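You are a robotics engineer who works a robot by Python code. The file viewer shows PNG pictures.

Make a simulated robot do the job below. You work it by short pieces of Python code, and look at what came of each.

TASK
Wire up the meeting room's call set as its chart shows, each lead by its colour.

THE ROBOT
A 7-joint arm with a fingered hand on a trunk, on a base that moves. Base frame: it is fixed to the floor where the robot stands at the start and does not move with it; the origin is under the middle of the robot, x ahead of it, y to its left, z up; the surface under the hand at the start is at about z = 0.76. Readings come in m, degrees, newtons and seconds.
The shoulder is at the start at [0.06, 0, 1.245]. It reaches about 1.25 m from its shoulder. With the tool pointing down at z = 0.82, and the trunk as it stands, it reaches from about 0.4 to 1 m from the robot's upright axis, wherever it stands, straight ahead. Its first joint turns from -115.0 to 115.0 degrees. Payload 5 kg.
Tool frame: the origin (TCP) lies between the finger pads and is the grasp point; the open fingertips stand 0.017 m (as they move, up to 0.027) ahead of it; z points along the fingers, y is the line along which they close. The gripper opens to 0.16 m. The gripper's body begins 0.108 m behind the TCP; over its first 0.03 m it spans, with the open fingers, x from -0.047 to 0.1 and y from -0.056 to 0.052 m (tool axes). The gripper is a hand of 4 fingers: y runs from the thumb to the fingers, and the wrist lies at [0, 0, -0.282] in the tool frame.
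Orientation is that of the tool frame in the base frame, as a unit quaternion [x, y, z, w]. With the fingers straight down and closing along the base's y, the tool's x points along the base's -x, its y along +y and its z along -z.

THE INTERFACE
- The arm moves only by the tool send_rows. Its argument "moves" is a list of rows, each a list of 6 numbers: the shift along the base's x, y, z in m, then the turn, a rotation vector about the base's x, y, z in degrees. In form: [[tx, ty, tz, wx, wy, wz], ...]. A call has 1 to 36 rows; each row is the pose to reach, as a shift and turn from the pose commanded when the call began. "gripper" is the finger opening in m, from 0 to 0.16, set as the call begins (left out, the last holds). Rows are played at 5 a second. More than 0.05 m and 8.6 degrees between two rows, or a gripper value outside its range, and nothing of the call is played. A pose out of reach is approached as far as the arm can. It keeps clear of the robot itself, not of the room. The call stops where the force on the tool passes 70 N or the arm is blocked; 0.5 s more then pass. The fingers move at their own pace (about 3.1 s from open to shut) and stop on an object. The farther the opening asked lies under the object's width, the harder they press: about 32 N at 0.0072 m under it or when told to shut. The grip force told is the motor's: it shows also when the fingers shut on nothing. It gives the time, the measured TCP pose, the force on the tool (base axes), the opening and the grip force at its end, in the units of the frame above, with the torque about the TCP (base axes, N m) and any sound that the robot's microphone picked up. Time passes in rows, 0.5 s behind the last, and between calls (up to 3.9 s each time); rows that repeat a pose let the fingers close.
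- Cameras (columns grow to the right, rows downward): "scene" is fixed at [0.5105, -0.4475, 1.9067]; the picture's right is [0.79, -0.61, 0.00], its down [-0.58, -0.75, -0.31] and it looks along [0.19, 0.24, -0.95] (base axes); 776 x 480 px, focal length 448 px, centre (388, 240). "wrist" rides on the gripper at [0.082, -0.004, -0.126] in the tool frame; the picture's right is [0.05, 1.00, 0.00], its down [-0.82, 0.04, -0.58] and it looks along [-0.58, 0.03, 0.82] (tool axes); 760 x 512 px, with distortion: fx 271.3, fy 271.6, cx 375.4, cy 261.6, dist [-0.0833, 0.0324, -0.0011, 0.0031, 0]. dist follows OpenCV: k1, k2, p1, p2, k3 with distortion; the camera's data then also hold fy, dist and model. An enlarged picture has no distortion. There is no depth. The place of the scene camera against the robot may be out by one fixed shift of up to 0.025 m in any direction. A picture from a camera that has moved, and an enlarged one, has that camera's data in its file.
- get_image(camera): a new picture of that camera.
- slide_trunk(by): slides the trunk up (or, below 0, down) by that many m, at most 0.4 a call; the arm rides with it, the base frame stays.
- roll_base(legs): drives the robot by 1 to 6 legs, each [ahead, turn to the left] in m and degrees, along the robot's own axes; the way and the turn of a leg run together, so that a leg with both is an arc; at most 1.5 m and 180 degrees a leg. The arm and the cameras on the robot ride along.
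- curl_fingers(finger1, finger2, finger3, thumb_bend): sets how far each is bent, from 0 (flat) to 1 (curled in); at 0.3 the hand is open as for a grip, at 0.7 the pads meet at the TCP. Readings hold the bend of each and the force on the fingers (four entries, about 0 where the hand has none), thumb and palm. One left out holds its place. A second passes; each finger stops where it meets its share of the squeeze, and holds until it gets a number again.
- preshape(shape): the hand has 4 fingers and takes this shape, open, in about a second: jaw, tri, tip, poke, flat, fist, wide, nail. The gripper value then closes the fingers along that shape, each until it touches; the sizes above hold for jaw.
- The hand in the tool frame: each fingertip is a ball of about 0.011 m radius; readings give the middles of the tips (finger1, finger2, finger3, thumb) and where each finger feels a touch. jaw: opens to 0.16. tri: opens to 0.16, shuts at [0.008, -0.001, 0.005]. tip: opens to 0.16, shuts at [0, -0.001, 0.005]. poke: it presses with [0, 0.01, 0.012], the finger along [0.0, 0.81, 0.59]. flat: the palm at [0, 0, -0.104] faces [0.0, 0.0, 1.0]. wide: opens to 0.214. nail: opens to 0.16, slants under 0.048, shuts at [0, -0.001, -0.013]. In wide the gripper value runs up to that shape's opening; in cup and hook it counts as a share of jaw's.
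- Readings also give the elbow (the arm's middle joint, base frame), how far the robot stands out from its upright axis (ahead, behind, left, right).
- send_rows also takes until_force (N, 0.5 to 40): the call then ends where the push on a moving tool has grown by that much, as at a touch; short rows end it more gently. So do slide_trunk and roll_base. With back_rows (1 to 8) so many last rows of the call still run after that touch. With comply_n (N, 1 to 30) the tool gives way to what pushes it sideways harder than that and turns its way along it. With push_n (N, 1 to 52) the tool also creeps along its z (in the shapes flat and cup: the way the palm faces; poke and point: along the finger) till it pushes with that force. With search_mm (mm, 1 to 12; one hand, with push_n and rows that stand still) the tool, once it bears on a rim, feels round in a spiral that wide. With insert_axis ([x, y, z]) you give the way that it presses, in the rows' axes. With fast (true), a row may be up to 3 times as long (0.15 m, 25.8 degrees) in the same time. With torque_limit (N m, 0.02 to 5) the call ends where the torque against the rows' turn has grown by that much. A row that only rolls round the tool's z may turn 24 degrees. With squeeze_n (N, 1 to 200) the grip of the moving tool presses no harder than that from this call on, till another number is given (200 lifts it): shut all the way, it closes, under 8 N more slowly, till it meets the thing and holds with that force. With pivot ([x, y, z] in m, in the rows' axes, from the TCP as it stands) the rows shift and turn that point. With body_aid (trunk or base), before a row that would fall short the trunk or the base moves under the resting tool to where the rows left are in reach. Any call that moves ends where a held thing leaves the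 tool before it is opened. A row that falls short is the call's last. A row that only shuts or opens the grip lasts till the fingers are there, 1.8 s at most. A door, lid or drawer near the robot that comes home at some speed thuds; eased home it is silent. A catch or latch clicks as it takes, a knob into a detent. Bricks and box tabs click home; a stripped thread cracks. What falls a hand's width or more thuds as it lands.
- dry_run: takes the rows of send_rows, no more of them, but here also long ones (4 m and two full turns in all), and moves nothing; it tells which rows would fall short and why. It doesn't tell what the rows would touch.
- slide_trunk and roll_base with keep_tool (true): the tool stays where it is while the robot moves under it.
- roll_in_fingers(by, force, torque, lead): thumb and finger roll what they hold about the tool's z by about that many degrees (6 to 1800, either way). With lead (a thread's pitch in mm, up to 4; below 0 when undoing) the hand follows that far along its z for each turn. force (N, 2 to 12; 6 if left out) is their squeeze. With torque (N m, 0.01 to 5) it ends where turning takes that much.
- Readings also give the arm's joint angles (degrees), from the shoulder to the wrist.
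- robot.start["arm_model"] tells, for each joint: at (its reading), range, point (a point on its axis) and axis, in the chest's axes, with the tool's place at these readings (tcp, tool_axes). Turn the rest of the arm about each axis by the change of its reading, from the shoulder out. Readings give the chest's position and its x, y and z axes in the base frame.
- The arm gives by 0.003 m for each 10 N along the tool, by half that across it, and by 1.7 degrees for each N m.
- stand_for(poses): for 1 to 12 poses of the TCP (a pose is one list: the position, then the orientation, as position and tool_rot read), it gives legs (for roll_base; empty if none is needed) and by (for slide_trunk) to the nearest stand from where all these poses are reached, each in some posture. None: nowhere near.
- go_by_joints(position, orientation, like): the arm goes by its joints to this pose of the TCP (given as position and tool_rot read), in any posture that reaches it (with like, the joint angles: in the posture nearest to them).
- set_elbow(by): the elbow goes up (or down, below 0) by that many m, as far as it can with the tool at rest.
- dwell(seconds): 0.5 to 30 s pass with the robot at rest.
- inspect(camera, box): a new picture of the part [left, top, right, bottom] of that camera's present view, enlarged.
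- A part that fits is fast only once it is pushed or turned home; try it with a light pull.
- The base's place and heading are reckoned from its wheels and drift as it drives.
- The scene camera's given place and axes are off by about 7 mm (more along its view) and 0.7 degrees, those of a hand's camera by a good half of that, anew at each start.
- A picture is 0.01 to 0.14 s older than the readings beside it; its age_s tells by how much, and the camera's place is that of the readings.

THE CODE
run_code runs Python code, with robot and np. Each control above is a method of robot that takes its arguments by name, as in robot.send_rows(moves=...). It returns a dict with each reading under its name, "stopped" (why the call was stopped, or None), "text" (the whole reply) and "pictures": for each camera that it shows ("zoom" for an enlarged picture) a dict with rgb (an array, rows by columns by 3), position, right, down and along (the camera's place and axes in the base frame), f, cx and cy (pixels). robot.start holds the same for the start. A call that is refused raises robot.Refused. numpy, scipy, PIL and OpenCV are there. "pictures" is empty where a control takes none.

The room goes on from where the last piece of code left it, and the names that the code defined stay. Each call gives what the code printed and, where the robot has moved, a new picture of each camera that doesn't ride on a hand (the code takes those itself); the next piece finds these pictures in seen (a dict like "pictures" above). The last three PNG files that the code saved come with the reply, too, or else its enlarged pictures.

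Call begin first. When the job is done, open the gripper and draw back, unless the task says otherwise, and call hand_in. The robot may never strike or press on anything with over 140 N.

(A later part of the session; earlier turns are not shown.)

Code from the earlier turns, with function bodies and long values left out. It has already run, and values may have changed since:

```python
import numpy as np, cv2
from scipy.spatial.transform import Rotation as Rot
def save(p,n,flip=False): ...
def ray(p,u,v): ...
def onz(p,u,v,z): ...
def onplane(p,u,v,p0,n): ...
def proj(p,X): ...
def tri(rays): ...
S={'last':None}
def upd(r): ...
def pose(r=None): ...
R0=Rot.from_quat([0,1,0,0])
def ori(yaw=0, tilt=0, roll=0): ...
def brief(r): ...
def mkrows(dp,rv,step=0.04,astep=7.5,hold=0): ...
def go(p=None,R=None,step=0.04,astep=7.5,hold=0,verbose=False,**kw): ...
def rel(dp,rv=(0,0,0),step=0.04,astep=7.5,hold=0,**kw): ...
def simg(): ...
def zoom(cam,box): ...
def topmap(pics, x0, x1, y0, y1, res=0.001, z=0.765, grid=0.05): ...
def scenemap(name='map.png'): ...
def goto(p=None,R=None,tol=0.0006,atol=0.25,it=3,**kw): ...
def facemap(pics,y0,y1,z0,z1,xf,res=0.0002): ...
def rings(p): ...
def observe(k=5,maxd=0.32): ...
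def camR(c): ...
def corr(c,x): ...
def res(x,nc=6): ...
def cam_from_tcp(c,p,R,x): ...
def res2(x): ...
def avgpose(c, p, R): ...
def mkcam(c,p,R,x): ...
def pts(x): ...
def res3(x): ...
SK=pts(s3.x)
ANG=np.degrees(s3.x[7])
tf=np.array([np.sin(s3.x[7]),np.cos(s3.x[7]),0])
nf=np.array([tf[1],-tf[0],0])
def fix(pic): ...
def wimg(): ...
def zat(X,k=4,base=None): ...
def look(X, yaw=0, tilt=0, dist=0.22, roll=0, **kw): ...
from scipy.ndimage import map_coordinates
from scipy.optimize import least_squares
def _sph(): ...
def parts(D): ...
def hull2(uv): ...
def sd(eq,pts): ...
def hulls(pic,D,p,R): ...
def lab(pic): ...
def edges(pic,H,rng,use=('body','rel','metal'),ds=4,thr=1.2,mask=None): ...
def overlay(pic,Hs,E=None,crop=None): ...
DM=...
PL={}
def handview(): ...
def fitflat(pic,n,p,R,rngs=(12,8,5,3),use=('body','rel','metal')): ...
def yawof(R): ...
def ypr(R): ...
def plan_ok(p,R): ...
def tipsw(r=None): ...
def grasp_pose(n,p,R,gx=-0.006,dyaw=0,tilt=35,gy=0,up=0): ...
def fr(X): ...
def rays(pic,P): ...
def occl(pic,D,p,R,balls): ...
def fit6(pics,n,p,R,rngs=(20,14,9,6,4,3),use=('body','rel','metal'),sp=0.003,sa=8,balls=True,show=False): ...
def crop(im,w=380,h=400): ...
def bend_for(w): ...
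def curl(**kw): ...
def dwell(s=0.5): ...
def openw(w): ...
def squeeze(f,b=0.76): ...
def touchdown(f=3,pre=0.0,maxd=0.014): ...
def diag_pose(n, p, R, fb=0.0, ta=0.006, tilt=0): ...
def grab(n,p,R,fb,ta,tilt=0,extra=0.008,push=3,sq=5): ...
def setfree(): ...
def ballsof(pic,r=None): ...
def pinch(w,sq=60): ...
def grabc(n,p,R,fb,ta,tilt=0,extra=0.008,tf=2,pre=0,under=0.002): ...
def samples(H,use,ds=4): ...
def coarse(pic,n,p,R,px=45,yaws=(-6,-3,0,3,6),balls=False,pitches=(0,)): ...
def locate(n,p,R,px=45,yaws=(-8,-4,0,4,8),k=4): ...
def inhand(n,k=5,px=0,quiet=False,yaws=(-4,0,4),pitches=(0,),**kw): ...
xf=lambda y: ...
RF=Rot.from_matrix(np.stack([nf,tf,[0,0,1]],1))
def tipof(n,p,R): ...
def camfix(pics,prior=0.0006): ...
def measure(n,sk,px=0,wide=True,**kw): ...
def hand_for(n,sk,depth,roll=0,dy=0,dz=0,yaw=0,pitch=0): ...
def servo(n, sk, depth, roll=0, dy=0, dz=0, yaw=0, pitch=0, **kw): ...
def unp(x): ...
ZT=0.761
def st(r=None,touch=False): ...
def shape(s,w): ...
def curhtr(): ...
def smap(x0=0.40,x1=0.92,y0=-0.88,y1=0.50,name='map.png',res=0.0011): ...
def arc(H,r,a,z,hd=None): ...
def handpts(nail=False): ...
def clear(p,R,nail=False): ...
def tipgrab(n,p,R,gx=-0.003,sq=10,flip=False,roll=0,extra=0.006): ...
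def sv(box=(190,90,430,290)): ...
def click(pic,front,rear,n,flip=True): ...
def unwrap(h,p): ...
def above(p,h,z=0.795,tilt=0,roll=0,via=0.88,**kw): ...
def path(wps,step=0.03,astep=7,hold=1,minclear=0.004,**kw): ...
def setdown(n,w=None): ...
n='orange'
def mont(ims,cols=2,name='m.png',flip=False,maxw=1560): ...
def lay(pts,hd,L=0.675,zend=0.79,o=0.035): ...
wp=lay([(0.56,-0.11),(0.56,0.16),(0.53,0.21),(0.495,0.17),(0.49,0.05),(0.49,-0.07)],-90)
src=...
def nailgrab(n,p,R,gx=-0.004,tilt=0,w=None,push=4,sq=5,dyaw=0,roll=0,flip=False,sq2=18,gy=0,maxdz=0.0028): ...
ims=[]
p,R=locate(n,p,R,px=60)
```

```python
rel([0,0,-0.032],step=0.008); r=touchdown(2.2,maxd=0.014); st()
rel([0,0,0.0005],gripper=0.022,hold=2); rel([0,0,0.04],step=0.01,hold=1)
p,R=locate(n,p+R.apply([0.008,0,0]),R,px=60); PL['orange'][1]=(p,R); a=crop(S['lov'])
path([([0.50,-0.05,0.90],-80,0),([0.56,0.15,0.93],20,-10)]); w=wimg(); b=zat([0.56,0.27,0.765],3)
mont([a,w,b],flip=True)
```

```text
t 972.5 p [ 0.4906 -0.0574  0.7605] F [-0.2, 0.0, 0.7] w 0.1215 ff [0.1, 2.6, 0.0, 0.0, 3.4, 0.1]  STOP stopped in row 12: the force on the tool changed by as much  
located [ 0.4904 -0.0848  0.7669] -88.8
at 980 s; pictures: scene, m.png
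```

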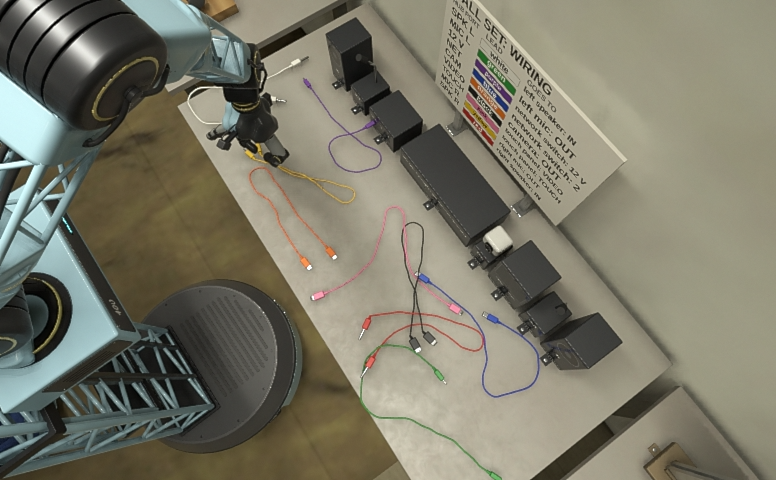

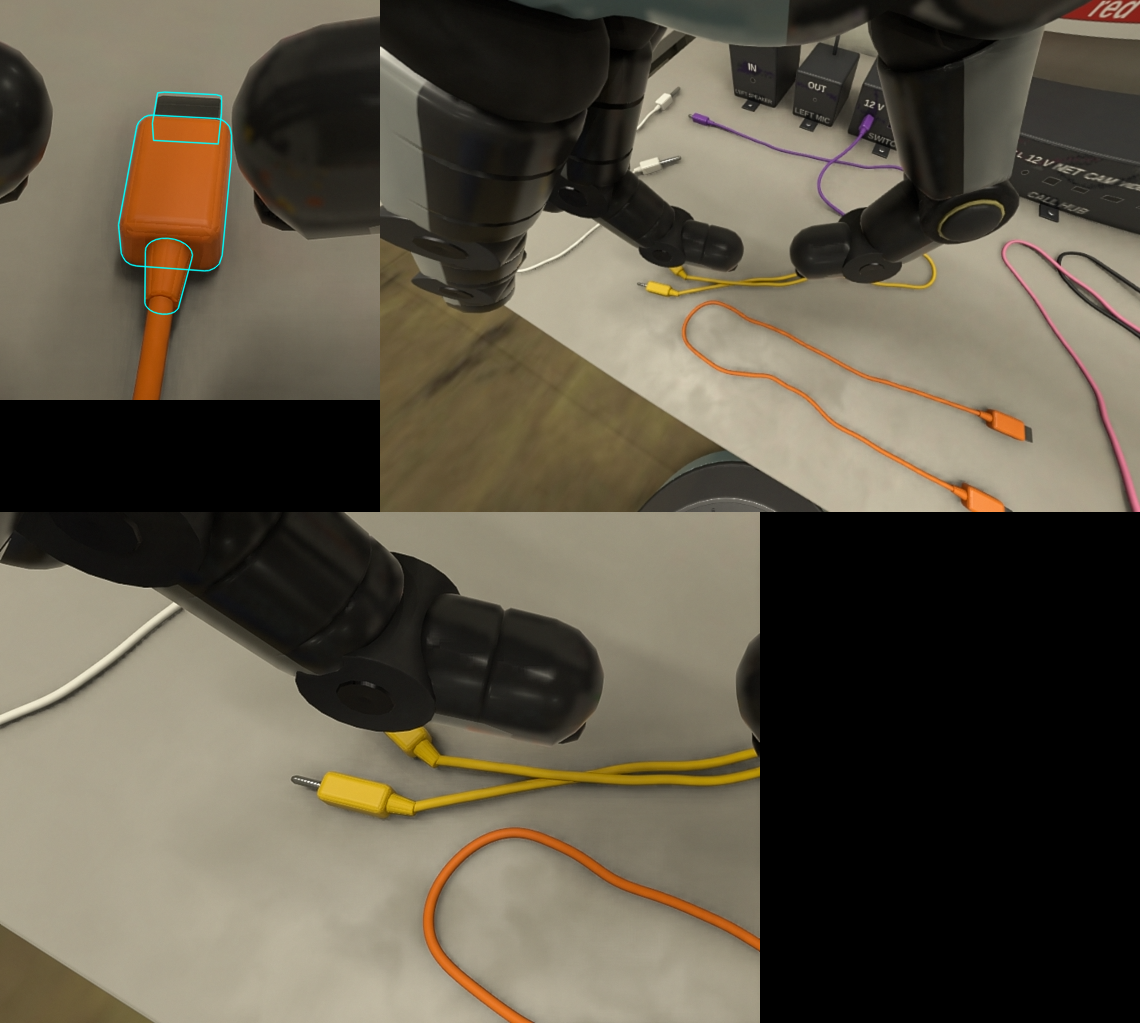

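```python
n='purple'; p,R=PL[n][0]
for ro in (0,-3,-5): print(ro,clear([p[0],p[1],0.758],ori(88,0,ro),True))
above(np.r_[p[0]-0.004,p[1],0],88,z=0.80,roll=-3,gripper=0.02)
p,R=locate(n,p,R); mont([crop(S['lov']),wimg()],flip=True)
```

```text
0 (0.0045, 'th', 'spkL')
-3 (0.0064, 'th', 'spkL')
-5 (0.0079, 'th', 'spkL')
located [0.8082 0.3697 0.7669] 87.3
at 984 s; pictures: scene, m.png
```

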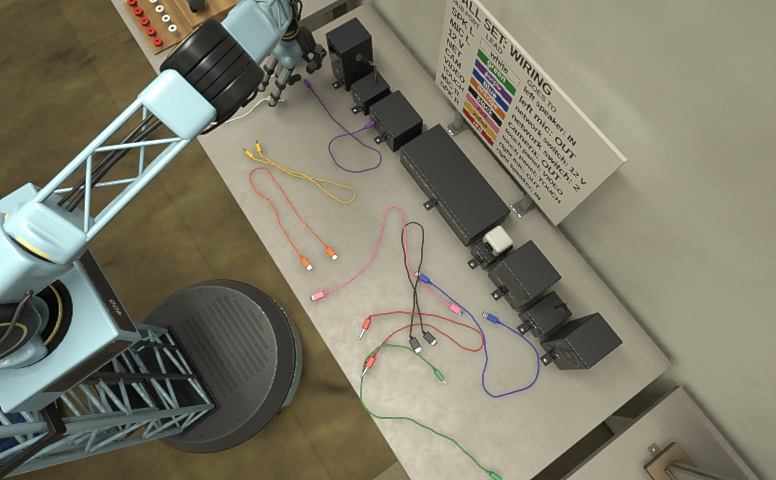

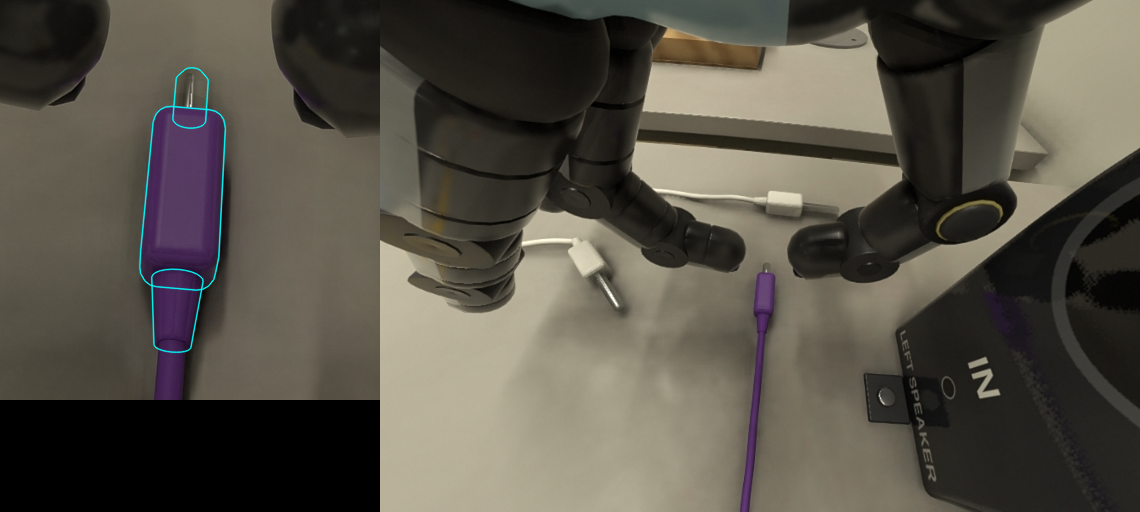

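```python
rel([0,0,0.02]); shape('tip',0.02)
tipgrab(n,p,R,sq=10); inhand(n,px=30); a=crop(S['ov'][0])
r=path([([0.78,0.35,0.85],88,0),([0.70,0.29,0.92],70,0),([0.66,0.17,0.98],20,0),([0.66,0.03,0.98],-40,0)],step=0.015); inhand(n,px=20); b=wimg()
r=path([([0.65,-0.08,0.93],-90,0),([0.62,-0.2,0.90],-100,0)],step=0.015); inhand(n,px=20)
mont([a,b['rgb'][::-1,::-1],zoom('scene',(270,80,450,260))])
```

```text
t 994.4 p [0.8069 0.3689 0.7787] F [0.2, 0.1, 1.2] w 0.0176 ff [0.0, 0.0, 0.1, 0.0, 1.0, 0.0]  STOP stopped in row 13: the force on the tool changed by as much  
t 997.1 p [0.8065 0.3689 0.7791] F [-0.26, -0.01, 4.19] w 0.0074 ff [0.0, 4.9, 3.0, 0.0, 5.1, 0.0] [None, [-0.0003, 0.006, 0.0069], [-0.0237, 0.1149, 0.0058], [0.0002, -0.0066, 0.0081]]  
t 999.5 p [0.8057 0.3686 0.7841] F [-0.35, -0.07, 0.05] w 0.1167 ff [0.0, 8.3, 0.0, 0.0, 8.0, 0.1] [None, [-0.0004, 0.0053, 0.0069], None, [-0.0001, -0.0058, 0.0074]]  
in hand [-0.3  0.1 11.9] rel [-0.1  1.6  1.4] world [0.806  0.3688 0.772 ] [87.3  1.3  1.4] q 112 0.99
in hand [-1.2  0.2 13.2] rel [ 0.2 -1.2  1.3] world [0.6622 0.0295 0.9667] [-40.   -1.1   1.2] q 123 1.0
in hand [-1.1  0.2 13.2] rel [-0.1 -0.3  1.8] world [ 0.6204 -0.2008  0.8854] [-99.7  -0.4   1.8] q 124 0.98
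at 1012 s; pictures: scene, m.png
```

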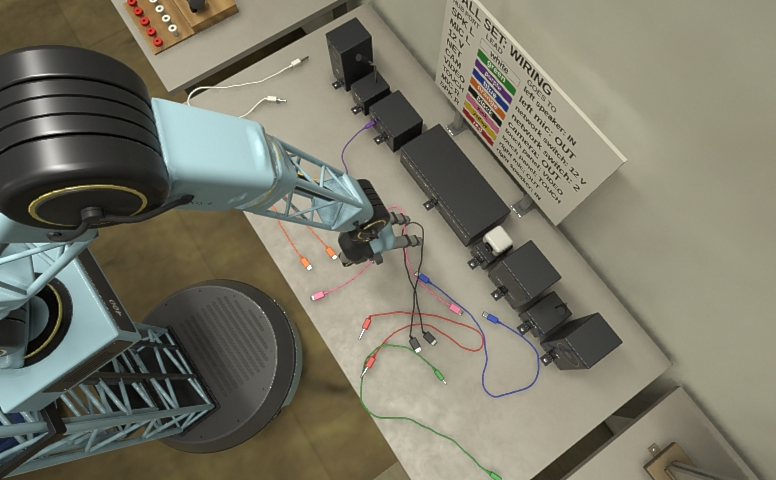

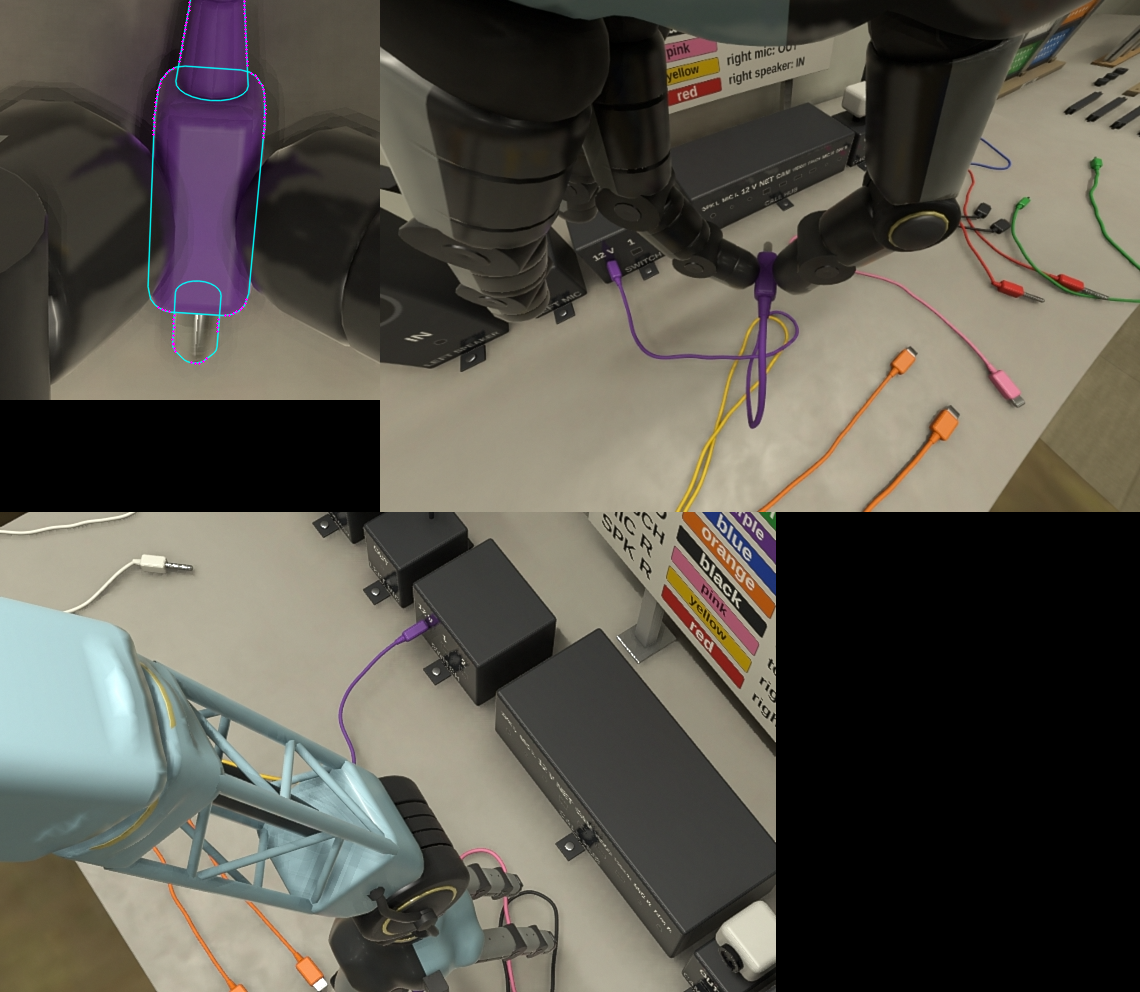

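```python
r=path([([0.63,-0.13,0.84],-80,0),([0.645,-0.095,0.80],-60,0)],step=0.012)
PL['purple'][0]=setdown(n)
rel([0,0,0.06]); shape('nail',0.022)
n='white'; p,R=PL[n][1]
above(p,0,z=0.80,tilt=20,roll=3,via=0.92)
p,R=locate(n,p,R,px=60); a=crop(S['lov']); smap(y0=-0.3,y1=0.55,res=0.0008); mont([a,wimg()],flip=True)
```

```text
t 1018.6 p [ 0.6445 -0.095   0.7792] F [-0.7, -0.1, 1.5] w 0.1182 ff [0.0, 8.9, 0.0, 0.0, 8.8, 0.0]  STOP stopped in row 10: the force on the tool changed by as much  
located [ 0.6455 -0.0978  0.7669] -85.3
located [0.8225 0.4482 0.7684] -3.8
at 1033 s; pictures: scene, map.png, m.png
```

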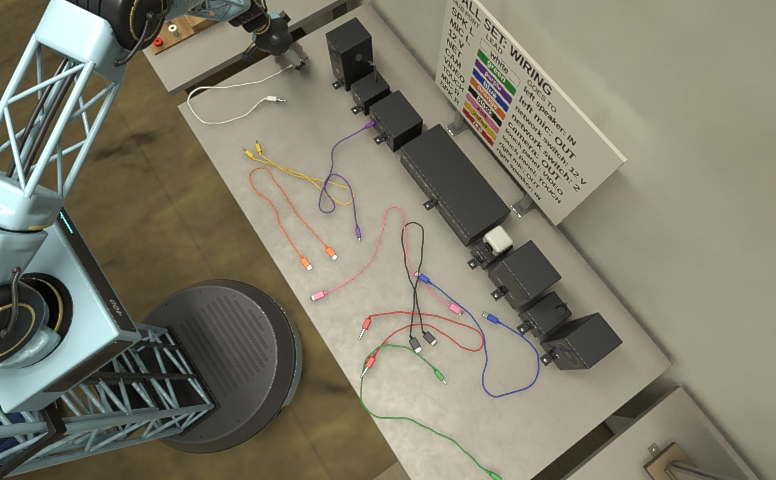

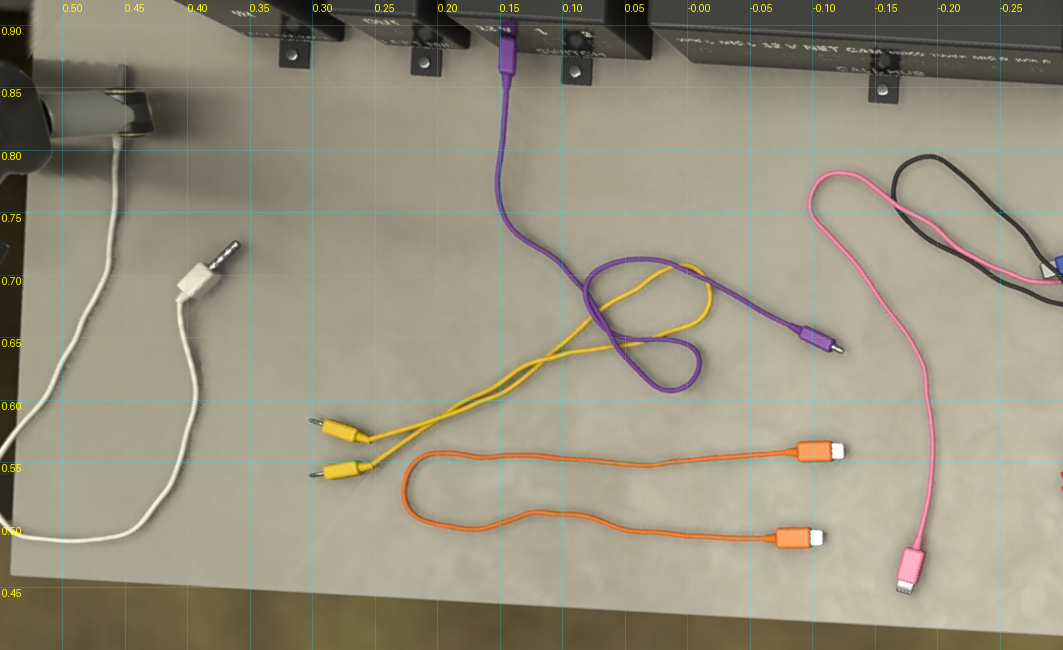

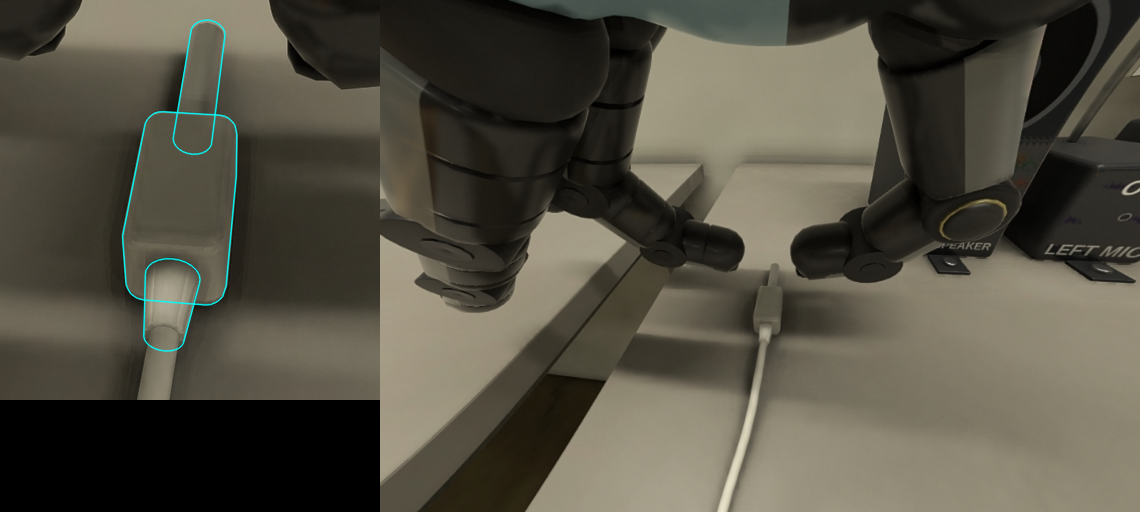

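```python
nailgrab(n,p,R,gx=-0.007,tilt=25,roll=5,push=6,sq2=16); inhand(n,px=30,k=4); a=crop(S['ov'][0],380,500)
for d in (0,0.015,0.0298): print(d,clear(*hand_for(n,'spkL',d,roll=0),True))
mont([a],flip=True)
```

```text
t 1039.3 p [0.8209 0.4504 0.7636] F [-0.8, -0.7, 1.2] w 0.0218 ff [0.0, 0.1, 0.0, 0.0, 1.6, 0.1] [None, None, None, [0.0082, -0.0246, -0.0023]] STOP stopped in row 19: the force on the tool changed by as much  
touch dz -0.0008
t 1042.3 p [0.8213 0.4492 0.7624] F [-1.14, -1.53, 5.79] w 0.0116 ff [0.1, 4.5, 0.0, 0.0, 9.5, 0.1] [None, [0.0, 0.0068, -0.0131], None, [0.0046, -0.014, -0.0083]]  
t 1045.3 p [0.8217 0.4506 0.7723] F [0.07, 0.14, -0.09] w 0.1264 ff [0.1, 5.9, 0.1, 0.0, 5.8, 0.1] [None, [-0.0002, 0.0061, -0.013], None, [0.0002, -0.0088, -0.014]]  
in hand [-2.9 -1.2 -5.9] rel [-0.9 26.3 -2.7] world [0.8216 0.4484 0.7786] [-4.5  1.4  2.5] q 80 0.97
0 (0.0362, 'th', 'spkL')
0.015 (0.0212, 'th', 'spkL')
0.0298 (0.0064, 'th', 'spkL')
at 1045 s; pictures: scene, m.png
```

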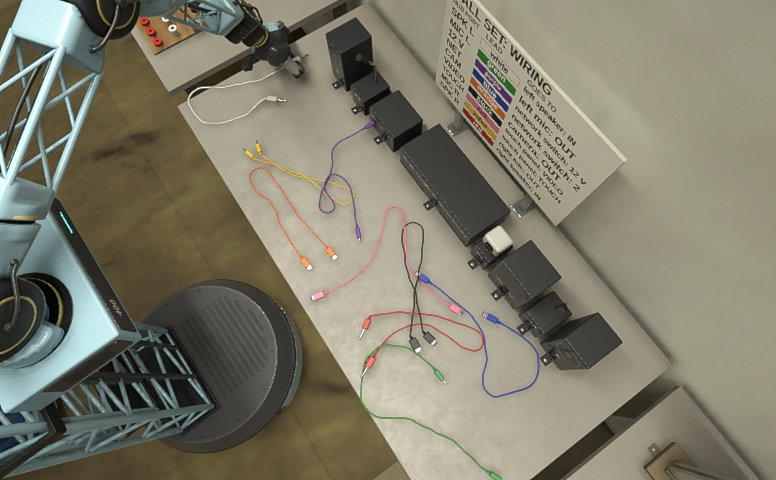

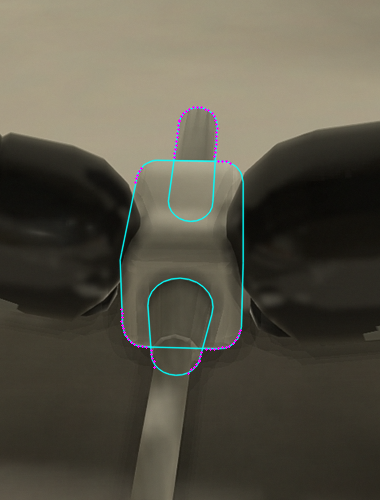

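```python
src='''
def htr(R,near=None):
    a=(R*R0.inv()).as_euler('ZXY',degrees=True); return a[0],-a[2],a[1]
def approach(n,sk,roll=0,yaw=0,via=None,k=5,stand=-0.025,**kw):
    t,Rh=hand_for(n,sk,stand,roll,yaw=yaw); h,ti,ro=htr(Rh)
    wps=list(via or [])+[(t+[0,0,0.03]-nf*0.02,h,ti,ro),(t,h,ti,ro)]
    path(wps,step=0.015,astep=5); dwell(); st()
    measure(n,sk,px=25,k=k,**kw); servo(n,sk,-0.007,roll,yaw=yaw); dwell(); measure(n,sk,k=k,**kw)
    ims=[crop(S['ov'][0],380,500)]
    servo(n,sk,-0.003,roll,yaw=yaw); dwell(); measure(n,sk,k=k,**kw); st(); ims.append(crop(S['ov'][0],380,500))
    return ims
def feed(dist,step=0.002,fmax=15,d=None):
    d=nf if d is None else d; tot=0; log=[]; snap=False; p0=pose()[0]
    while tot<dist-1e-6:
        r=rel(d*step,step=0.001,hold=3); tot+=step
        F=RF.inv().apply(r['mean force']); log.append('%.1f:%.1f(%.1f,%.1f)%s'%(tot*1000,-F[0],F[1],F[2],' '+r['heard'] if r.get('heard') else ''))
        if r.get('heard'): snap=True
        if r['stopped'] or snap or -F[0]>fmax or np.hypot(F[1],F[2])>8: break
    print(' | '.join(log)); st(); S['fed']=tot; return snap
def ease():
    for i in range(8):
        F=-RF.inv().apply(S['last']['mean force'])[0]
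        if F<1: break
        rel(-nf*min(0.003,max(0.0008,F*0.0003)),step=0.002,hold=3)
    st()
def letgo(w,back=0.025):
    rel([0,0,0],gripper=w,hold=3); st(); Rh=pose()[1]
    rel(Rh.apply([0.003,0,-0.02]),step=0.006); rel(-nf*back+[0,0,0.02],step=0.012,hold=1)
'''
open('h26.py','w').write(src); exec(src)
r=rel([0,0,0],gripper=0.0,squeeze_n=16,hold=6); curl(finger1=0,finger3=0); st(touch=True); inhand(n,k=4)
sk='spkL'
ims=approach(n,sk,k=4,via=[([0.78,0.43,0.83],-4,25,5)]); mont(ims,flip=True)
```

```text
t 1048.1 p [0.8217 0.4506 0.7723] F [-0.12, 0.18, -0.21] w 0.124 ff [0.1, 6.4, 0.1, 0.1, 6.4, 0.0] [None, [0.0006, 0.0064, -0.012], None, [0.0004, -0.0082, -0.0127]]  
in hand [-2.7 -0.9 -5.9] rel [-1.2 26.5 -2.7] world [0.8215 0.4487 0.7786] [-4.7  1.7  2.6] q 80 0.97
t 1052.2 p [0.8162 0.3167 0.7924] F [0.51, 0.23, -0.44] w 0.1265 ff [0.0, 6.4, 0.0, 0.0, 6.4, 0.0]   
tip(depth,left,up) mm [-24.69  -1.42  -1.4 ] ypr [-0.5 -0.1 -0.4] ih [-2.9 -0.9 -5.6] [-1.4 26.3 -3.4] cam [0.1 0.1 0.5] ['spkL'] q 85 1.0
tip(depth,left,up) mm [-7.05  1.02  0.09] ypr [ 0.2 -0.4  0.1] ih [-2.7 -0.9 -5.8] [-1.4 26.3 -3.3] cam [0. 0. 0.] [] q 86 0.98
tip(depth,left,up) mm [-2.04 -0.98  1.2 ] ypr [ 0.2  0.  -0.1] ih [-2.8 -0.9 -5.7] [-1.4 26.1 -3.3] cam [0. 0. 0.] [] q 87 0.95
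t 1055.2 p [0.8392 0.3145 0.7958] F [0.37, -0.04, 0.03] w 0.1265 ff [0.0, 6.3, 0.0, 0.0, 6.3, 0.0]
at 1055 s; pictures: scene, m.png
```

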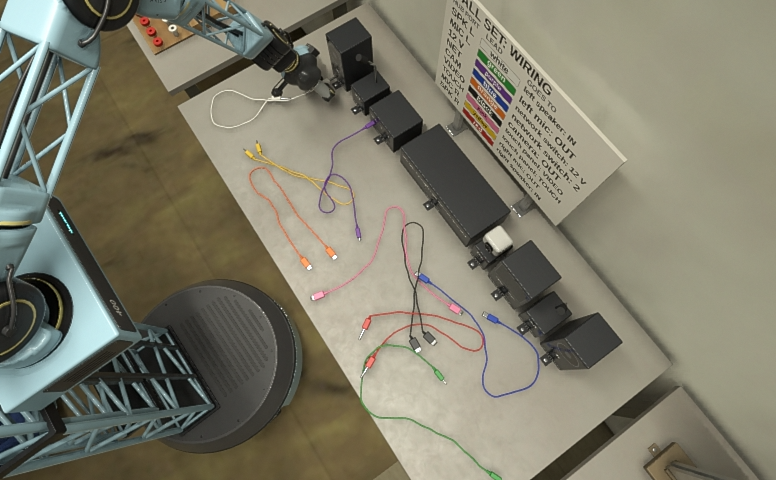

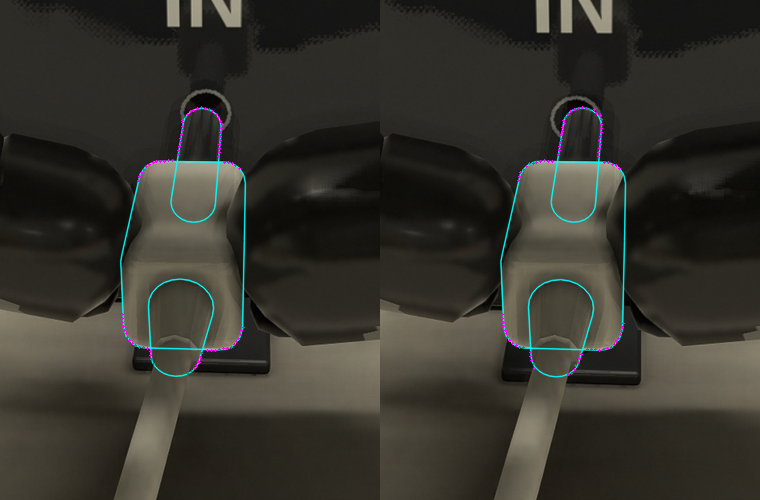

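```python
src='''
SH=dict(h1=(8.35,),h2=(5.4,),h3=(7.4,),h4=(13.9,10.1),h5=(14.2,6.55),h6=(16.2,6.55),h7=(14.2,6.55),h8=(5.4,),h9=(8.35,),spkL=(8.35,),micL=(5.4,),sw12=(7.4,),sw1=(13.9,10.1),sw2=(13.9,10.1),cam=(14.2,6.55),tpV=(16.2,6.55),tpT=(14.2,6.55),micR=(5.4,),spkR=(8.35,))
def outline(sk):
    s=np.array(SH[sk])/2000
    if len(s)==1:
        a=np.linspace(0,2*np.pi,48,endpoint=False); Q=np.stack([np.cos(a),np.sin(a)],1)*s[0]
    else:
        a=np.linspace(-1,1,20); b=np.linspace(-1,1,12)
        Q=np.r_[np.c_[a,a*0+1],np.c_[a,a*0-1],np.c_[b*0+1,b],np.c_[b*0-1,b]]*s
    return SK[sk]+np.outer(Q[:,0],tf)+np.outer(Q[:,1],[0,0,1])
def ringfit(pic,sk,H=None,rng=0.003):
    if 'th' not in pic:
        g=cv2.GaussianBlur(cv2.cvtColor(pic['rgb'],cv2.COLOR_RGB2GRAY).astype(np.float32),(0,0),0.7)
        pic['th']=cv2.GaussianBlur(np.minimum(cv2.morphologyEx(g,cv2.MORPH_TOPHAT,np.ones((11,11),np.uint8)),60),(0,0),1.0)
    th=pic['th']; hh,ww=th.shape; O=outline(sk); uv=proj(pic,O); c0=proj(pic,SK[sk])
    if not(20<c0[0]<ww-20 and 20<c0[1]<hh-20): return None
    m=np.zeros((hh,ww),np.uint8)
    for k,(V,eq) in (H or {}).items(): cv2.fillConvexPoly(m,V.astype(np.int32),1)
    m=cv2.dilate(m,np.ones((7,7),np.uint8)); T=th*(1-m)
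    px=int(rng*pic['f']/np.linalg.norm(SK[sk]-pic['position']))
    def best(cands):
        Q=uv[None]+cands[:,None]; v=map_coordinates(T,[Q[...,1],Q[...,0]],order=1); return v.sum(1),v
    c=np.array([(a,b) for a in range(-px,px+1) for b in range(-px,px+1)],float); s,v=best(c); d=c[s.argmax()]
    c=d+np.array([(a,b) for a in np.arange(-1,1.1,.25) for b in np.arange(-1,1.1,.25)]); s,v=best(c); i=s.argmax(); d=c[i]
    Q=uv+d; vis=map_coordinates(m,[Q[:,1],Q[:,0]],order=0)==0
    if vis.mean()<0.25 or (v[i][vis]>10).mean()<0.8: return None
    return c0+d,Q,vis.mean()
USED={'sw12'}
def camfix(pics,prior=0.0006,plug=None):
    obs=[]; S['rq']=[]
    for j,z in enumerate(pics):
        H=hulls(z,*plug) if plug else None
        for m in SK:
            if m in USED or np.linalg.norm(SK[m]-z['position'])>0.3: continue
            f=ringfit(z,m,H)
            if f is not None:
                obs.append((z,f[0],m,0.00006/f[2]**1.5))
                if j==0: S['rq'].append(f[1])
    if not obs: return np.zeros(3),[]
    def f(d): return np.concatenate([(proj(z,SK[m]-d)-c)*np.linalg.norm(SK[m]-z['position'])/z['f']/s for z,c,m,s in obs]+[d/prior])
    s=least_squares(f,np.zeros(3),x_scale=0.001,loss='soft_l1')
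    return s.x,sorted(set(o[2] for o in obs))
def measure(n,sk,px=0,wide=True,**kw):
    pp,RR=inhand(n,px=px,quiet=True,**kw); z=S['z']; pics=[z]
    if wide:
        w=wimg(); pics+=[zat(SK[sk]+tf*s,3.5,w) for s in (-0.04,0.04)]
    d,ms=camfix(pics,plug=(DM[n],pp,RR)); pp=pp+d; S['cd']=d; S['ptrue']=z['tcp']+d; S['ms']=ms
    for Q in S['rq']:
        for q in Q: cv2.circle(S['ov'][0],(int(round(q[0])),int(round(q[1]))),1,(255,255,0),-1)
    e=RF.inv().apply(tipof(n,pp,RR)-SK[sk]); a=ypr(RF.inv()*RR)
    print('tip',(e*1000).round(1),'ypr',a,'ih',(S['ih'][0]*1000).round(1),ypr(R0*S['ih'][1]),'cam',(d*1000).round(1),ms,'q',S['fitq'][0],round(S['fitq'][1],2))
    S['e']=e; S['pp']=pp; S['RR']=RR
    return e,pp,RR
'''
open('h27.py','w').write(src); exec(src)
measure(n,sk,k=4); ims=[crop(S['ov'][0],380,500)]
servo(n,sk,-0.002); dwell(); measure(n,sk,k=4); ims.append(crop(S['ov'][0],380,500))
feed(0.008,fmax=12); measure(n,sk,k=4); ims.append(crop(S['ov'][0],380,500))
mont(ims,flip=True)
```

```text
tip [-2.2 -1.1  0.6] ypr [ 0.2  0.  -0.2] ih [-2.8 -0.9 -5.6] [-1.4 26.1 -3.4] cam [-0.2 -0.1 -0.6] ['spkL'] q 86 0.98
tip [-3.1  0.6  0.6] ypr [-0.3  0.2 -0. ] ih [-2.7 -0.9 -5.8] [-1.3 26.2 -3.2] cam [-0.1 -0.5 -0.3] ['spkL'] q 87 0.93
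2.0:0.1(0.2,-0.3) | 4.0:-0.0(0.0,-0.2) | 6.0:-0.1(-0.2,-0.4) | 8.0:0.2(-0.1,-0.1)
t 1060.6 p [0.8462 0.3157 0.7949] F [-0.18, -0.04, -0.07] w 0.1265 ff [0.0, 6.3, 0.0, 0.1, 6.3, 0.0]   
tip [ 3.4  0.2 -0.5] ypr [-0.3  1.6  0.1] ih [-2.  -1.  -6.9] [-1.4 27.5 -3.1] cam [-0.2  0.3 -0.7] ['spkL'] q 84 0.92
at 1061 s; pictures: scene, m.png
```

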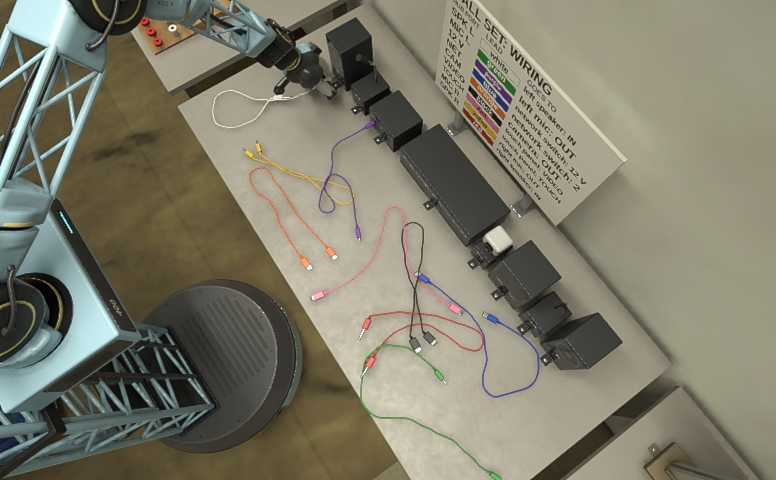

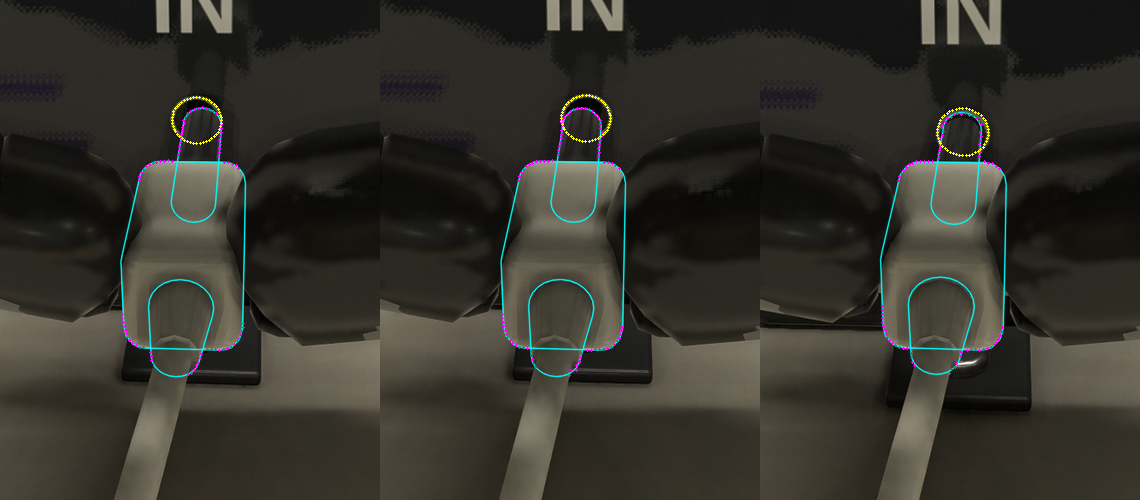

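```python
ok=feed(0.034,step=0.002,fmax=17); measure(n,sk,k=4,use=('body','rel')); mont([crop(S['ov'][0],380,500)],flip=True); print(S['last']['touch'])
```

```text
2.0:0.2(-0.0,-0.1) | 4.0:0.6(-0.1,-0.1) | 6.0:2.3(-0.3,0.1) | 8.0:4.2(-0.4,0.1) | 10.0:3.6(-0.6,0.4) | 12.0:3.6(-0.7,0.4) | 14.0:4.5(-0.7,0.4) | 16.0:7.2(-1.0,0.4) | 18.0:1.8(-0.1,0.4) | 20.0:4.5(-0.6,0.7) | 22.0:4.7(-0.1,0.5) | 24.0:5.2(-0.6,0.7) | 26.0:5.2(-0.7,0.5) | 28.0:5.7(-2.1,0.7) | 30.0:6.2(-1.8,-0.1) | 32.0:6.5(-1.4,0.7) | 34.0:7.1(-2.4,0.6)
t 1079.3 p [0.8787 0.316  0.7938] F [-7.19, -2.0, 0.61] w 0.1258 ff [0.0, 5.8, 0.0, 0.1, 8.2, 0.0]   
tip [32.2 -3.4  5.4] ypr [-4.7 -1.4 -0.7] ih [ -0.4  -1.7 -12.5] [-6.  24.4 -5.9] cam [0. 0. 0.] [] q 39 0.77
[None, [0.0012, 0.0071, -0.0122], None, [0.0013, -0.0088, -0.0131]]
at 1079 s; pictures: scene, m.png
```

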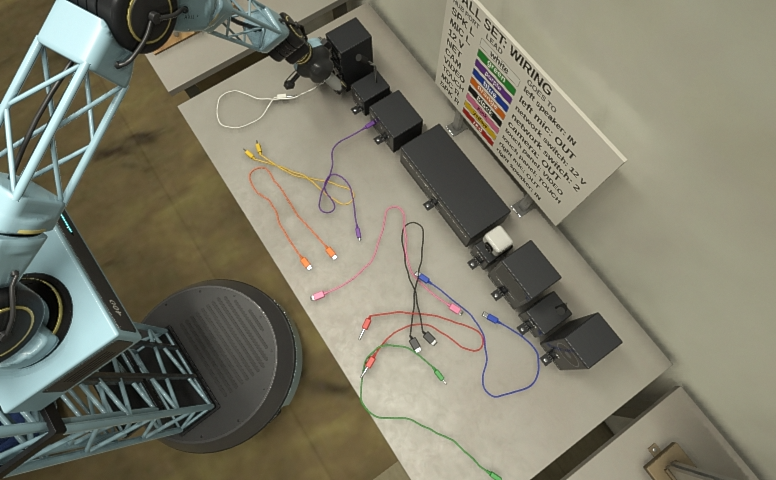

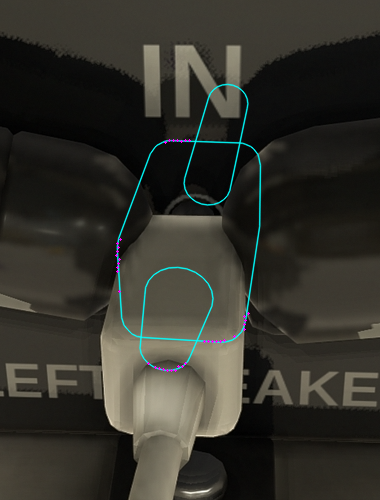

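```python
src='''
def seat(n,sk,depth=None,roll=0,k=4,px=40):
    # fit a plug that sits in its socket, held to the socket's axis at the mouth
    D=DM[n]; w=wimg(); depth=D['ml'] if depth is None else depth
    z=zat(SK[sk]-nf*0.02,k,w); pics=[z]+[zat(SK[sk]+tf*s,3,w) for s in (-0.06,0.06)]
    d,ms=camfix(pics); z['position']=z['position']+d
    def un(x):
        R=RF*Rot.from_euler('ZYX',x[1:4]/0.02); return SK[sk]+RF.apply([0,x[4],x[5]])-R.apply([D['L']/2+D['ml']-x[0],0,0]),R
    best=None
    for d0 in sorted(set(np.clip(depth+np.array([-0.006,-0.003,0,0.003,0.006]),0.001,D['ml']))):
        x=np.array([d0,0,0,np.radians(roll)*0.02,0,0])
        for rng in (14,8,5,3):
            E=edges(z,hulls(z,D,*un(x)),rng,('body','rel'))
            def f(x):
                H=hulls(z,D,*un(x)); return np.concatenate([sd(H[k][1],E[k]) for k in E]+[x[4:]/0.00012,x[1:3]/0.002])
            s=least_squares(f,x,loss='cauchy',f_scale=max(0.7,rng/4),x_scale=0.001,max_nfev=12); x=s.x
        q=np.sum(np.abs(s.fun[:-4])<1)
        if best is None or q>best[0]: best=(q,x,E)
    q,x,E=best; S['ov']=[overlay(z,[hulls(z,D,*un(x))],[E])]; S['z']=z
    print(sk,'depth %.1f of %.1f'%(x[0]*1000,D['ml']*1000),'ypr',np.degrees(x[1:4]/0.02).round(1),'off',(x[4:]*1000).round(1),'q',q,ms)
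    return x[0],un(x)
'''
open('h28.py','w').write(src); exec(src)
rel(-nf*0.002,hold=3); letgo(0.026,back=0.04)
shape('tip',0.05)
path([(SK[sk]-nf*0.07+[0,0,0.03],-3.3,15,0)]); dwell()
dep,(pp,RR)=seat(n,sk,0.02); mont([S['ov'][0],wimg()],flip=True)
```

```text
t 1082.5 p [0.8792 0.3155 0.7954] F [-1.0, -0.49, 0.41] w 0.0266 ff [0.0, 0.1, 0.0, 0.1, 0.0, 0.0]   
spkL depth 17.8 of 29.8 ypr [-0.9  1.2 -1.3] off [0.8 1.2] q 98 []
at 1091 s; pictures: scene, m.png
```

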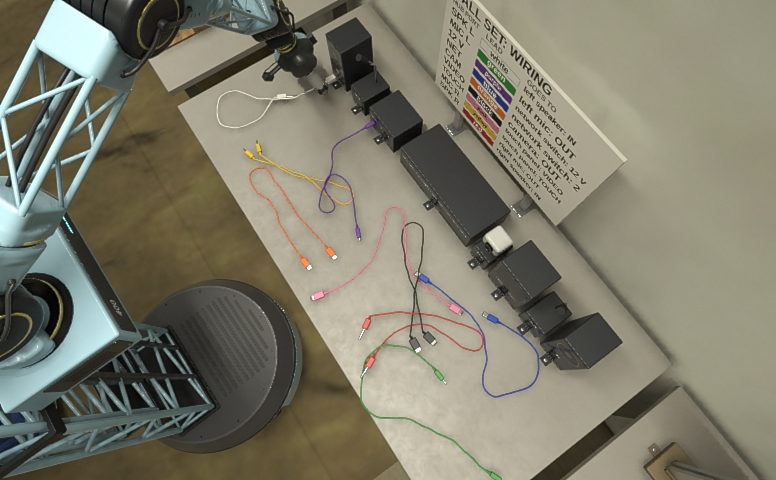

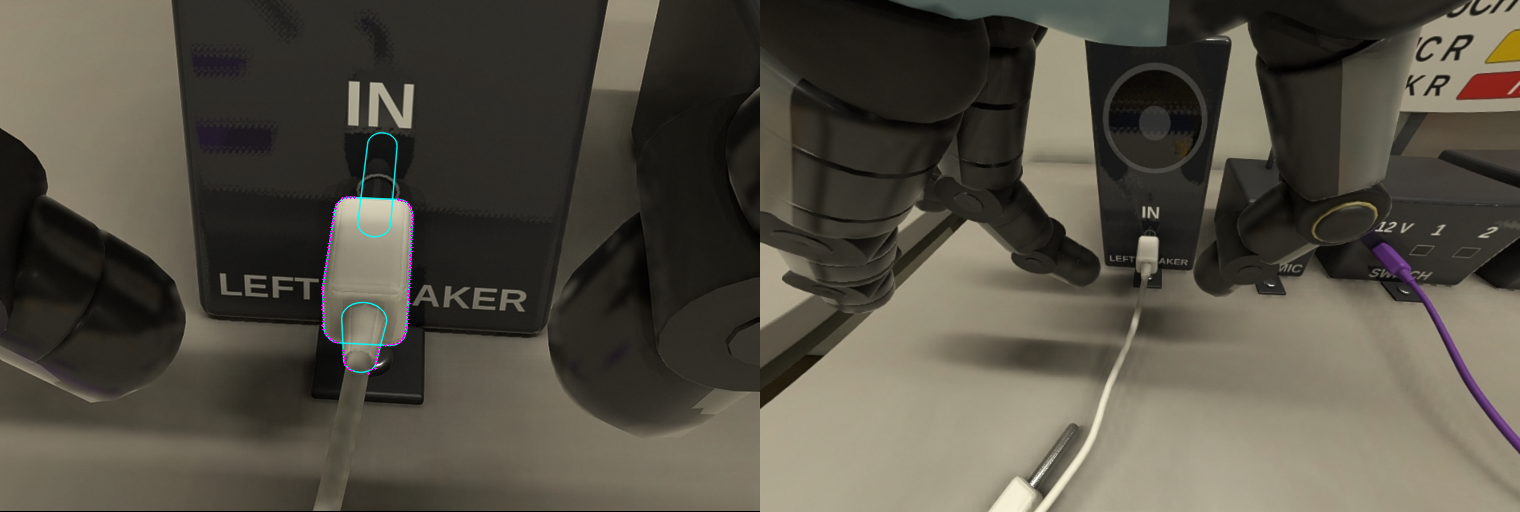

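```python
src='''
def pushhome(n,sk,dep,tilt=28,roll=0,dz=0.001,fmax=20,extra=0.008,yaw=0,dy=0):
    D=DM[n]; Rh=ori(-ANG+yaw,tilt,roll); back=D['L']+D['ml']-dep+0.0125
    c=SK[sk]-nf*back+[0,0,dz]+tf*dy; t=c-Rh.apply([0,-0.001,0.005])
    cl=clear(t+nf*(D['ml']-dep+0.006),Rh); print('clear at home',cl); assert cl[0]>-0.002
    path([(t+[0,0,0.028],-ANG+yaw,tilt,roll)],step=0.015,gripper=0.012); dwell()
    w=wimg(); d,ms=camfix([zat(SK[sk]+tf*s,3,w) for s in (-0.06,0.06)]); pt=w['tcp']+d
    rel(t-pt,(Rh*w['R'].inv()).as_rotvec(degrees=True),step=0.005,hold=3); st(touch=True); ims=[crop(zat(c,4)['rgb'],380,500)]
    if np.linalg.norm(S['last']['mean force'])>2.5: mont(ims,flip=True); raise RuntimeError('touched on the way down')
    rel([0,0,0],gripper=0.004,squeeze_n=8,hold=3); curl(finger1=0,finger3=0); st(touch=True)
    ok=feed(D['ml']-dep+0.005+extra,fmax=fmax); ims.append(crop(zat(SK[sk]-nf*0.03,4)['rgb'],380,500))
    S['pims']=ims; return ok
'''
open('h29.py','w').write(src); exec(src)
ok=pushhome(n,sk,dep); print(ok,S['last']['touch']); mont(S['pims'],flip=True)
```

```text
clear at home (0.0214, 'th', 'spkL')
t 1094.3 p [0.8299 0.3164 0.8066] F [0.14, 0.25, -0.03] w 0.012 ff [0.1, 0.0, 0.0, 0.0, 0.0, 0.0] None  
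t 1097.3 p [0.8298 0.3166 0.8065] F [-0.42, -0.02, 0.1] w 0.1303 ff [0.0, 0.1, 0.1, 0.1, 0.1, 0.1] None  
2.0:0.9(0.1,0.3) | 4.0:1.5(-0.5,0.7) | 6.0:3.4(-0.2,0.4) | 8.0:6.0(-0.5,0.1) | 10.0:8.7(-0.6,0.8) | 12.0:10.9(-1.1,1.2) | 14.0:9.0(-0.5,0.3) | 16.0:8.8(0.0,0.6) | 18.0:8.7(-0.5,0.5) | 20.0:9.2(-1.2,0.4) snap
t 1108.4 p [0.8471 0.3166 0.8073] F [-9.24, -0.67, 0.41] w 0.1303 ff [0.0, 3.2, 0.0, 0.1, 6.2, 0.1]   snap
True [None, [-0.006, 0.006, 0.0093], None, [-0.0067, -0.0095, 0.0079]]
at 1108 s; pictures: scene, m.png
```

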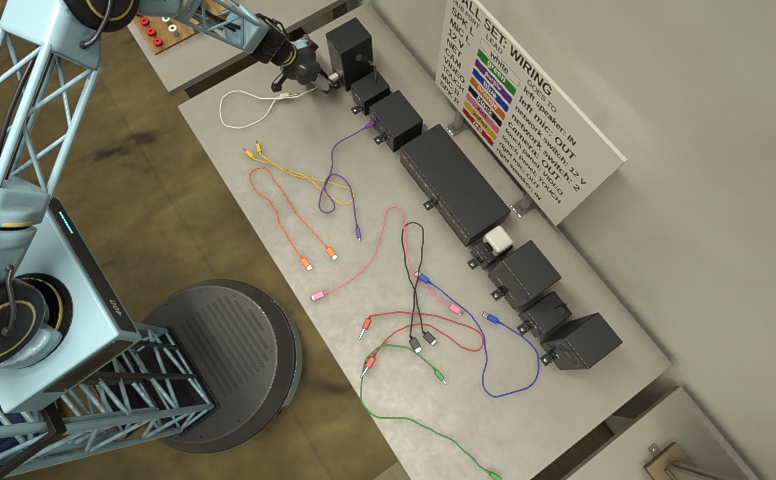

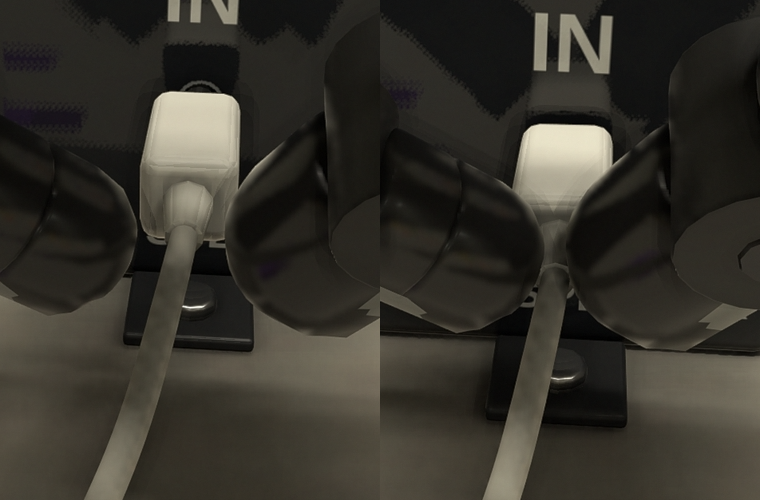

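```python
src='''
def finish(n,sk,w,roll=0):
    feed(0.003,step=0.0015,fmax=13.5); ease(); letgo(w); USED.add(sk)
'''
open('h30.py','w').write(src); exec(src)
finish(n,sk,0.014)
path([(SK[sk]-nf*0.07+[0,0,0.04],-3.3,10,0)],gripper=0.05); dwell(); seat(n,sk); a=crop(S['ov'][0])
rel([-0.03,0,0.02]); shape('nail',0.024)
p,R=PL[n][0]; above(p,-30,z=0.81); w=wimg(); mont([a,w],flip=True)
```

```text
1.5:8.9(-1.2,0.7) | 3.0:12.1(-1.1,2.3)
t 1110.6 p [0.849  0.3157 0.8075] F [-12.13, -0.4, 2.25] w 0.1303 ff [0.0, 4.6, 0.1, 0.0, 7.8, 0.0]   
t 1114.6 p [0.8469 0.3157 0.8077] F [-0.09, -0.66, 0.17] w 0.1308 ff [0.0, 0.4, 0.0, 0.0, 1.1, 0.1]   
t 1115.8 p [0.8469 0.316  0.8076] F [0.22, 0.04, 0.11] w 0.0153 ff [0.1, 0.1, 0.0, 0.1, 0.0, 0.0]   
spkL depth 28.7 of 29.8 ypr [-0.1  1.4 -1. ] off [0.  1.7] q 96 []
at 1128 s; pictures: scene, m.png
```

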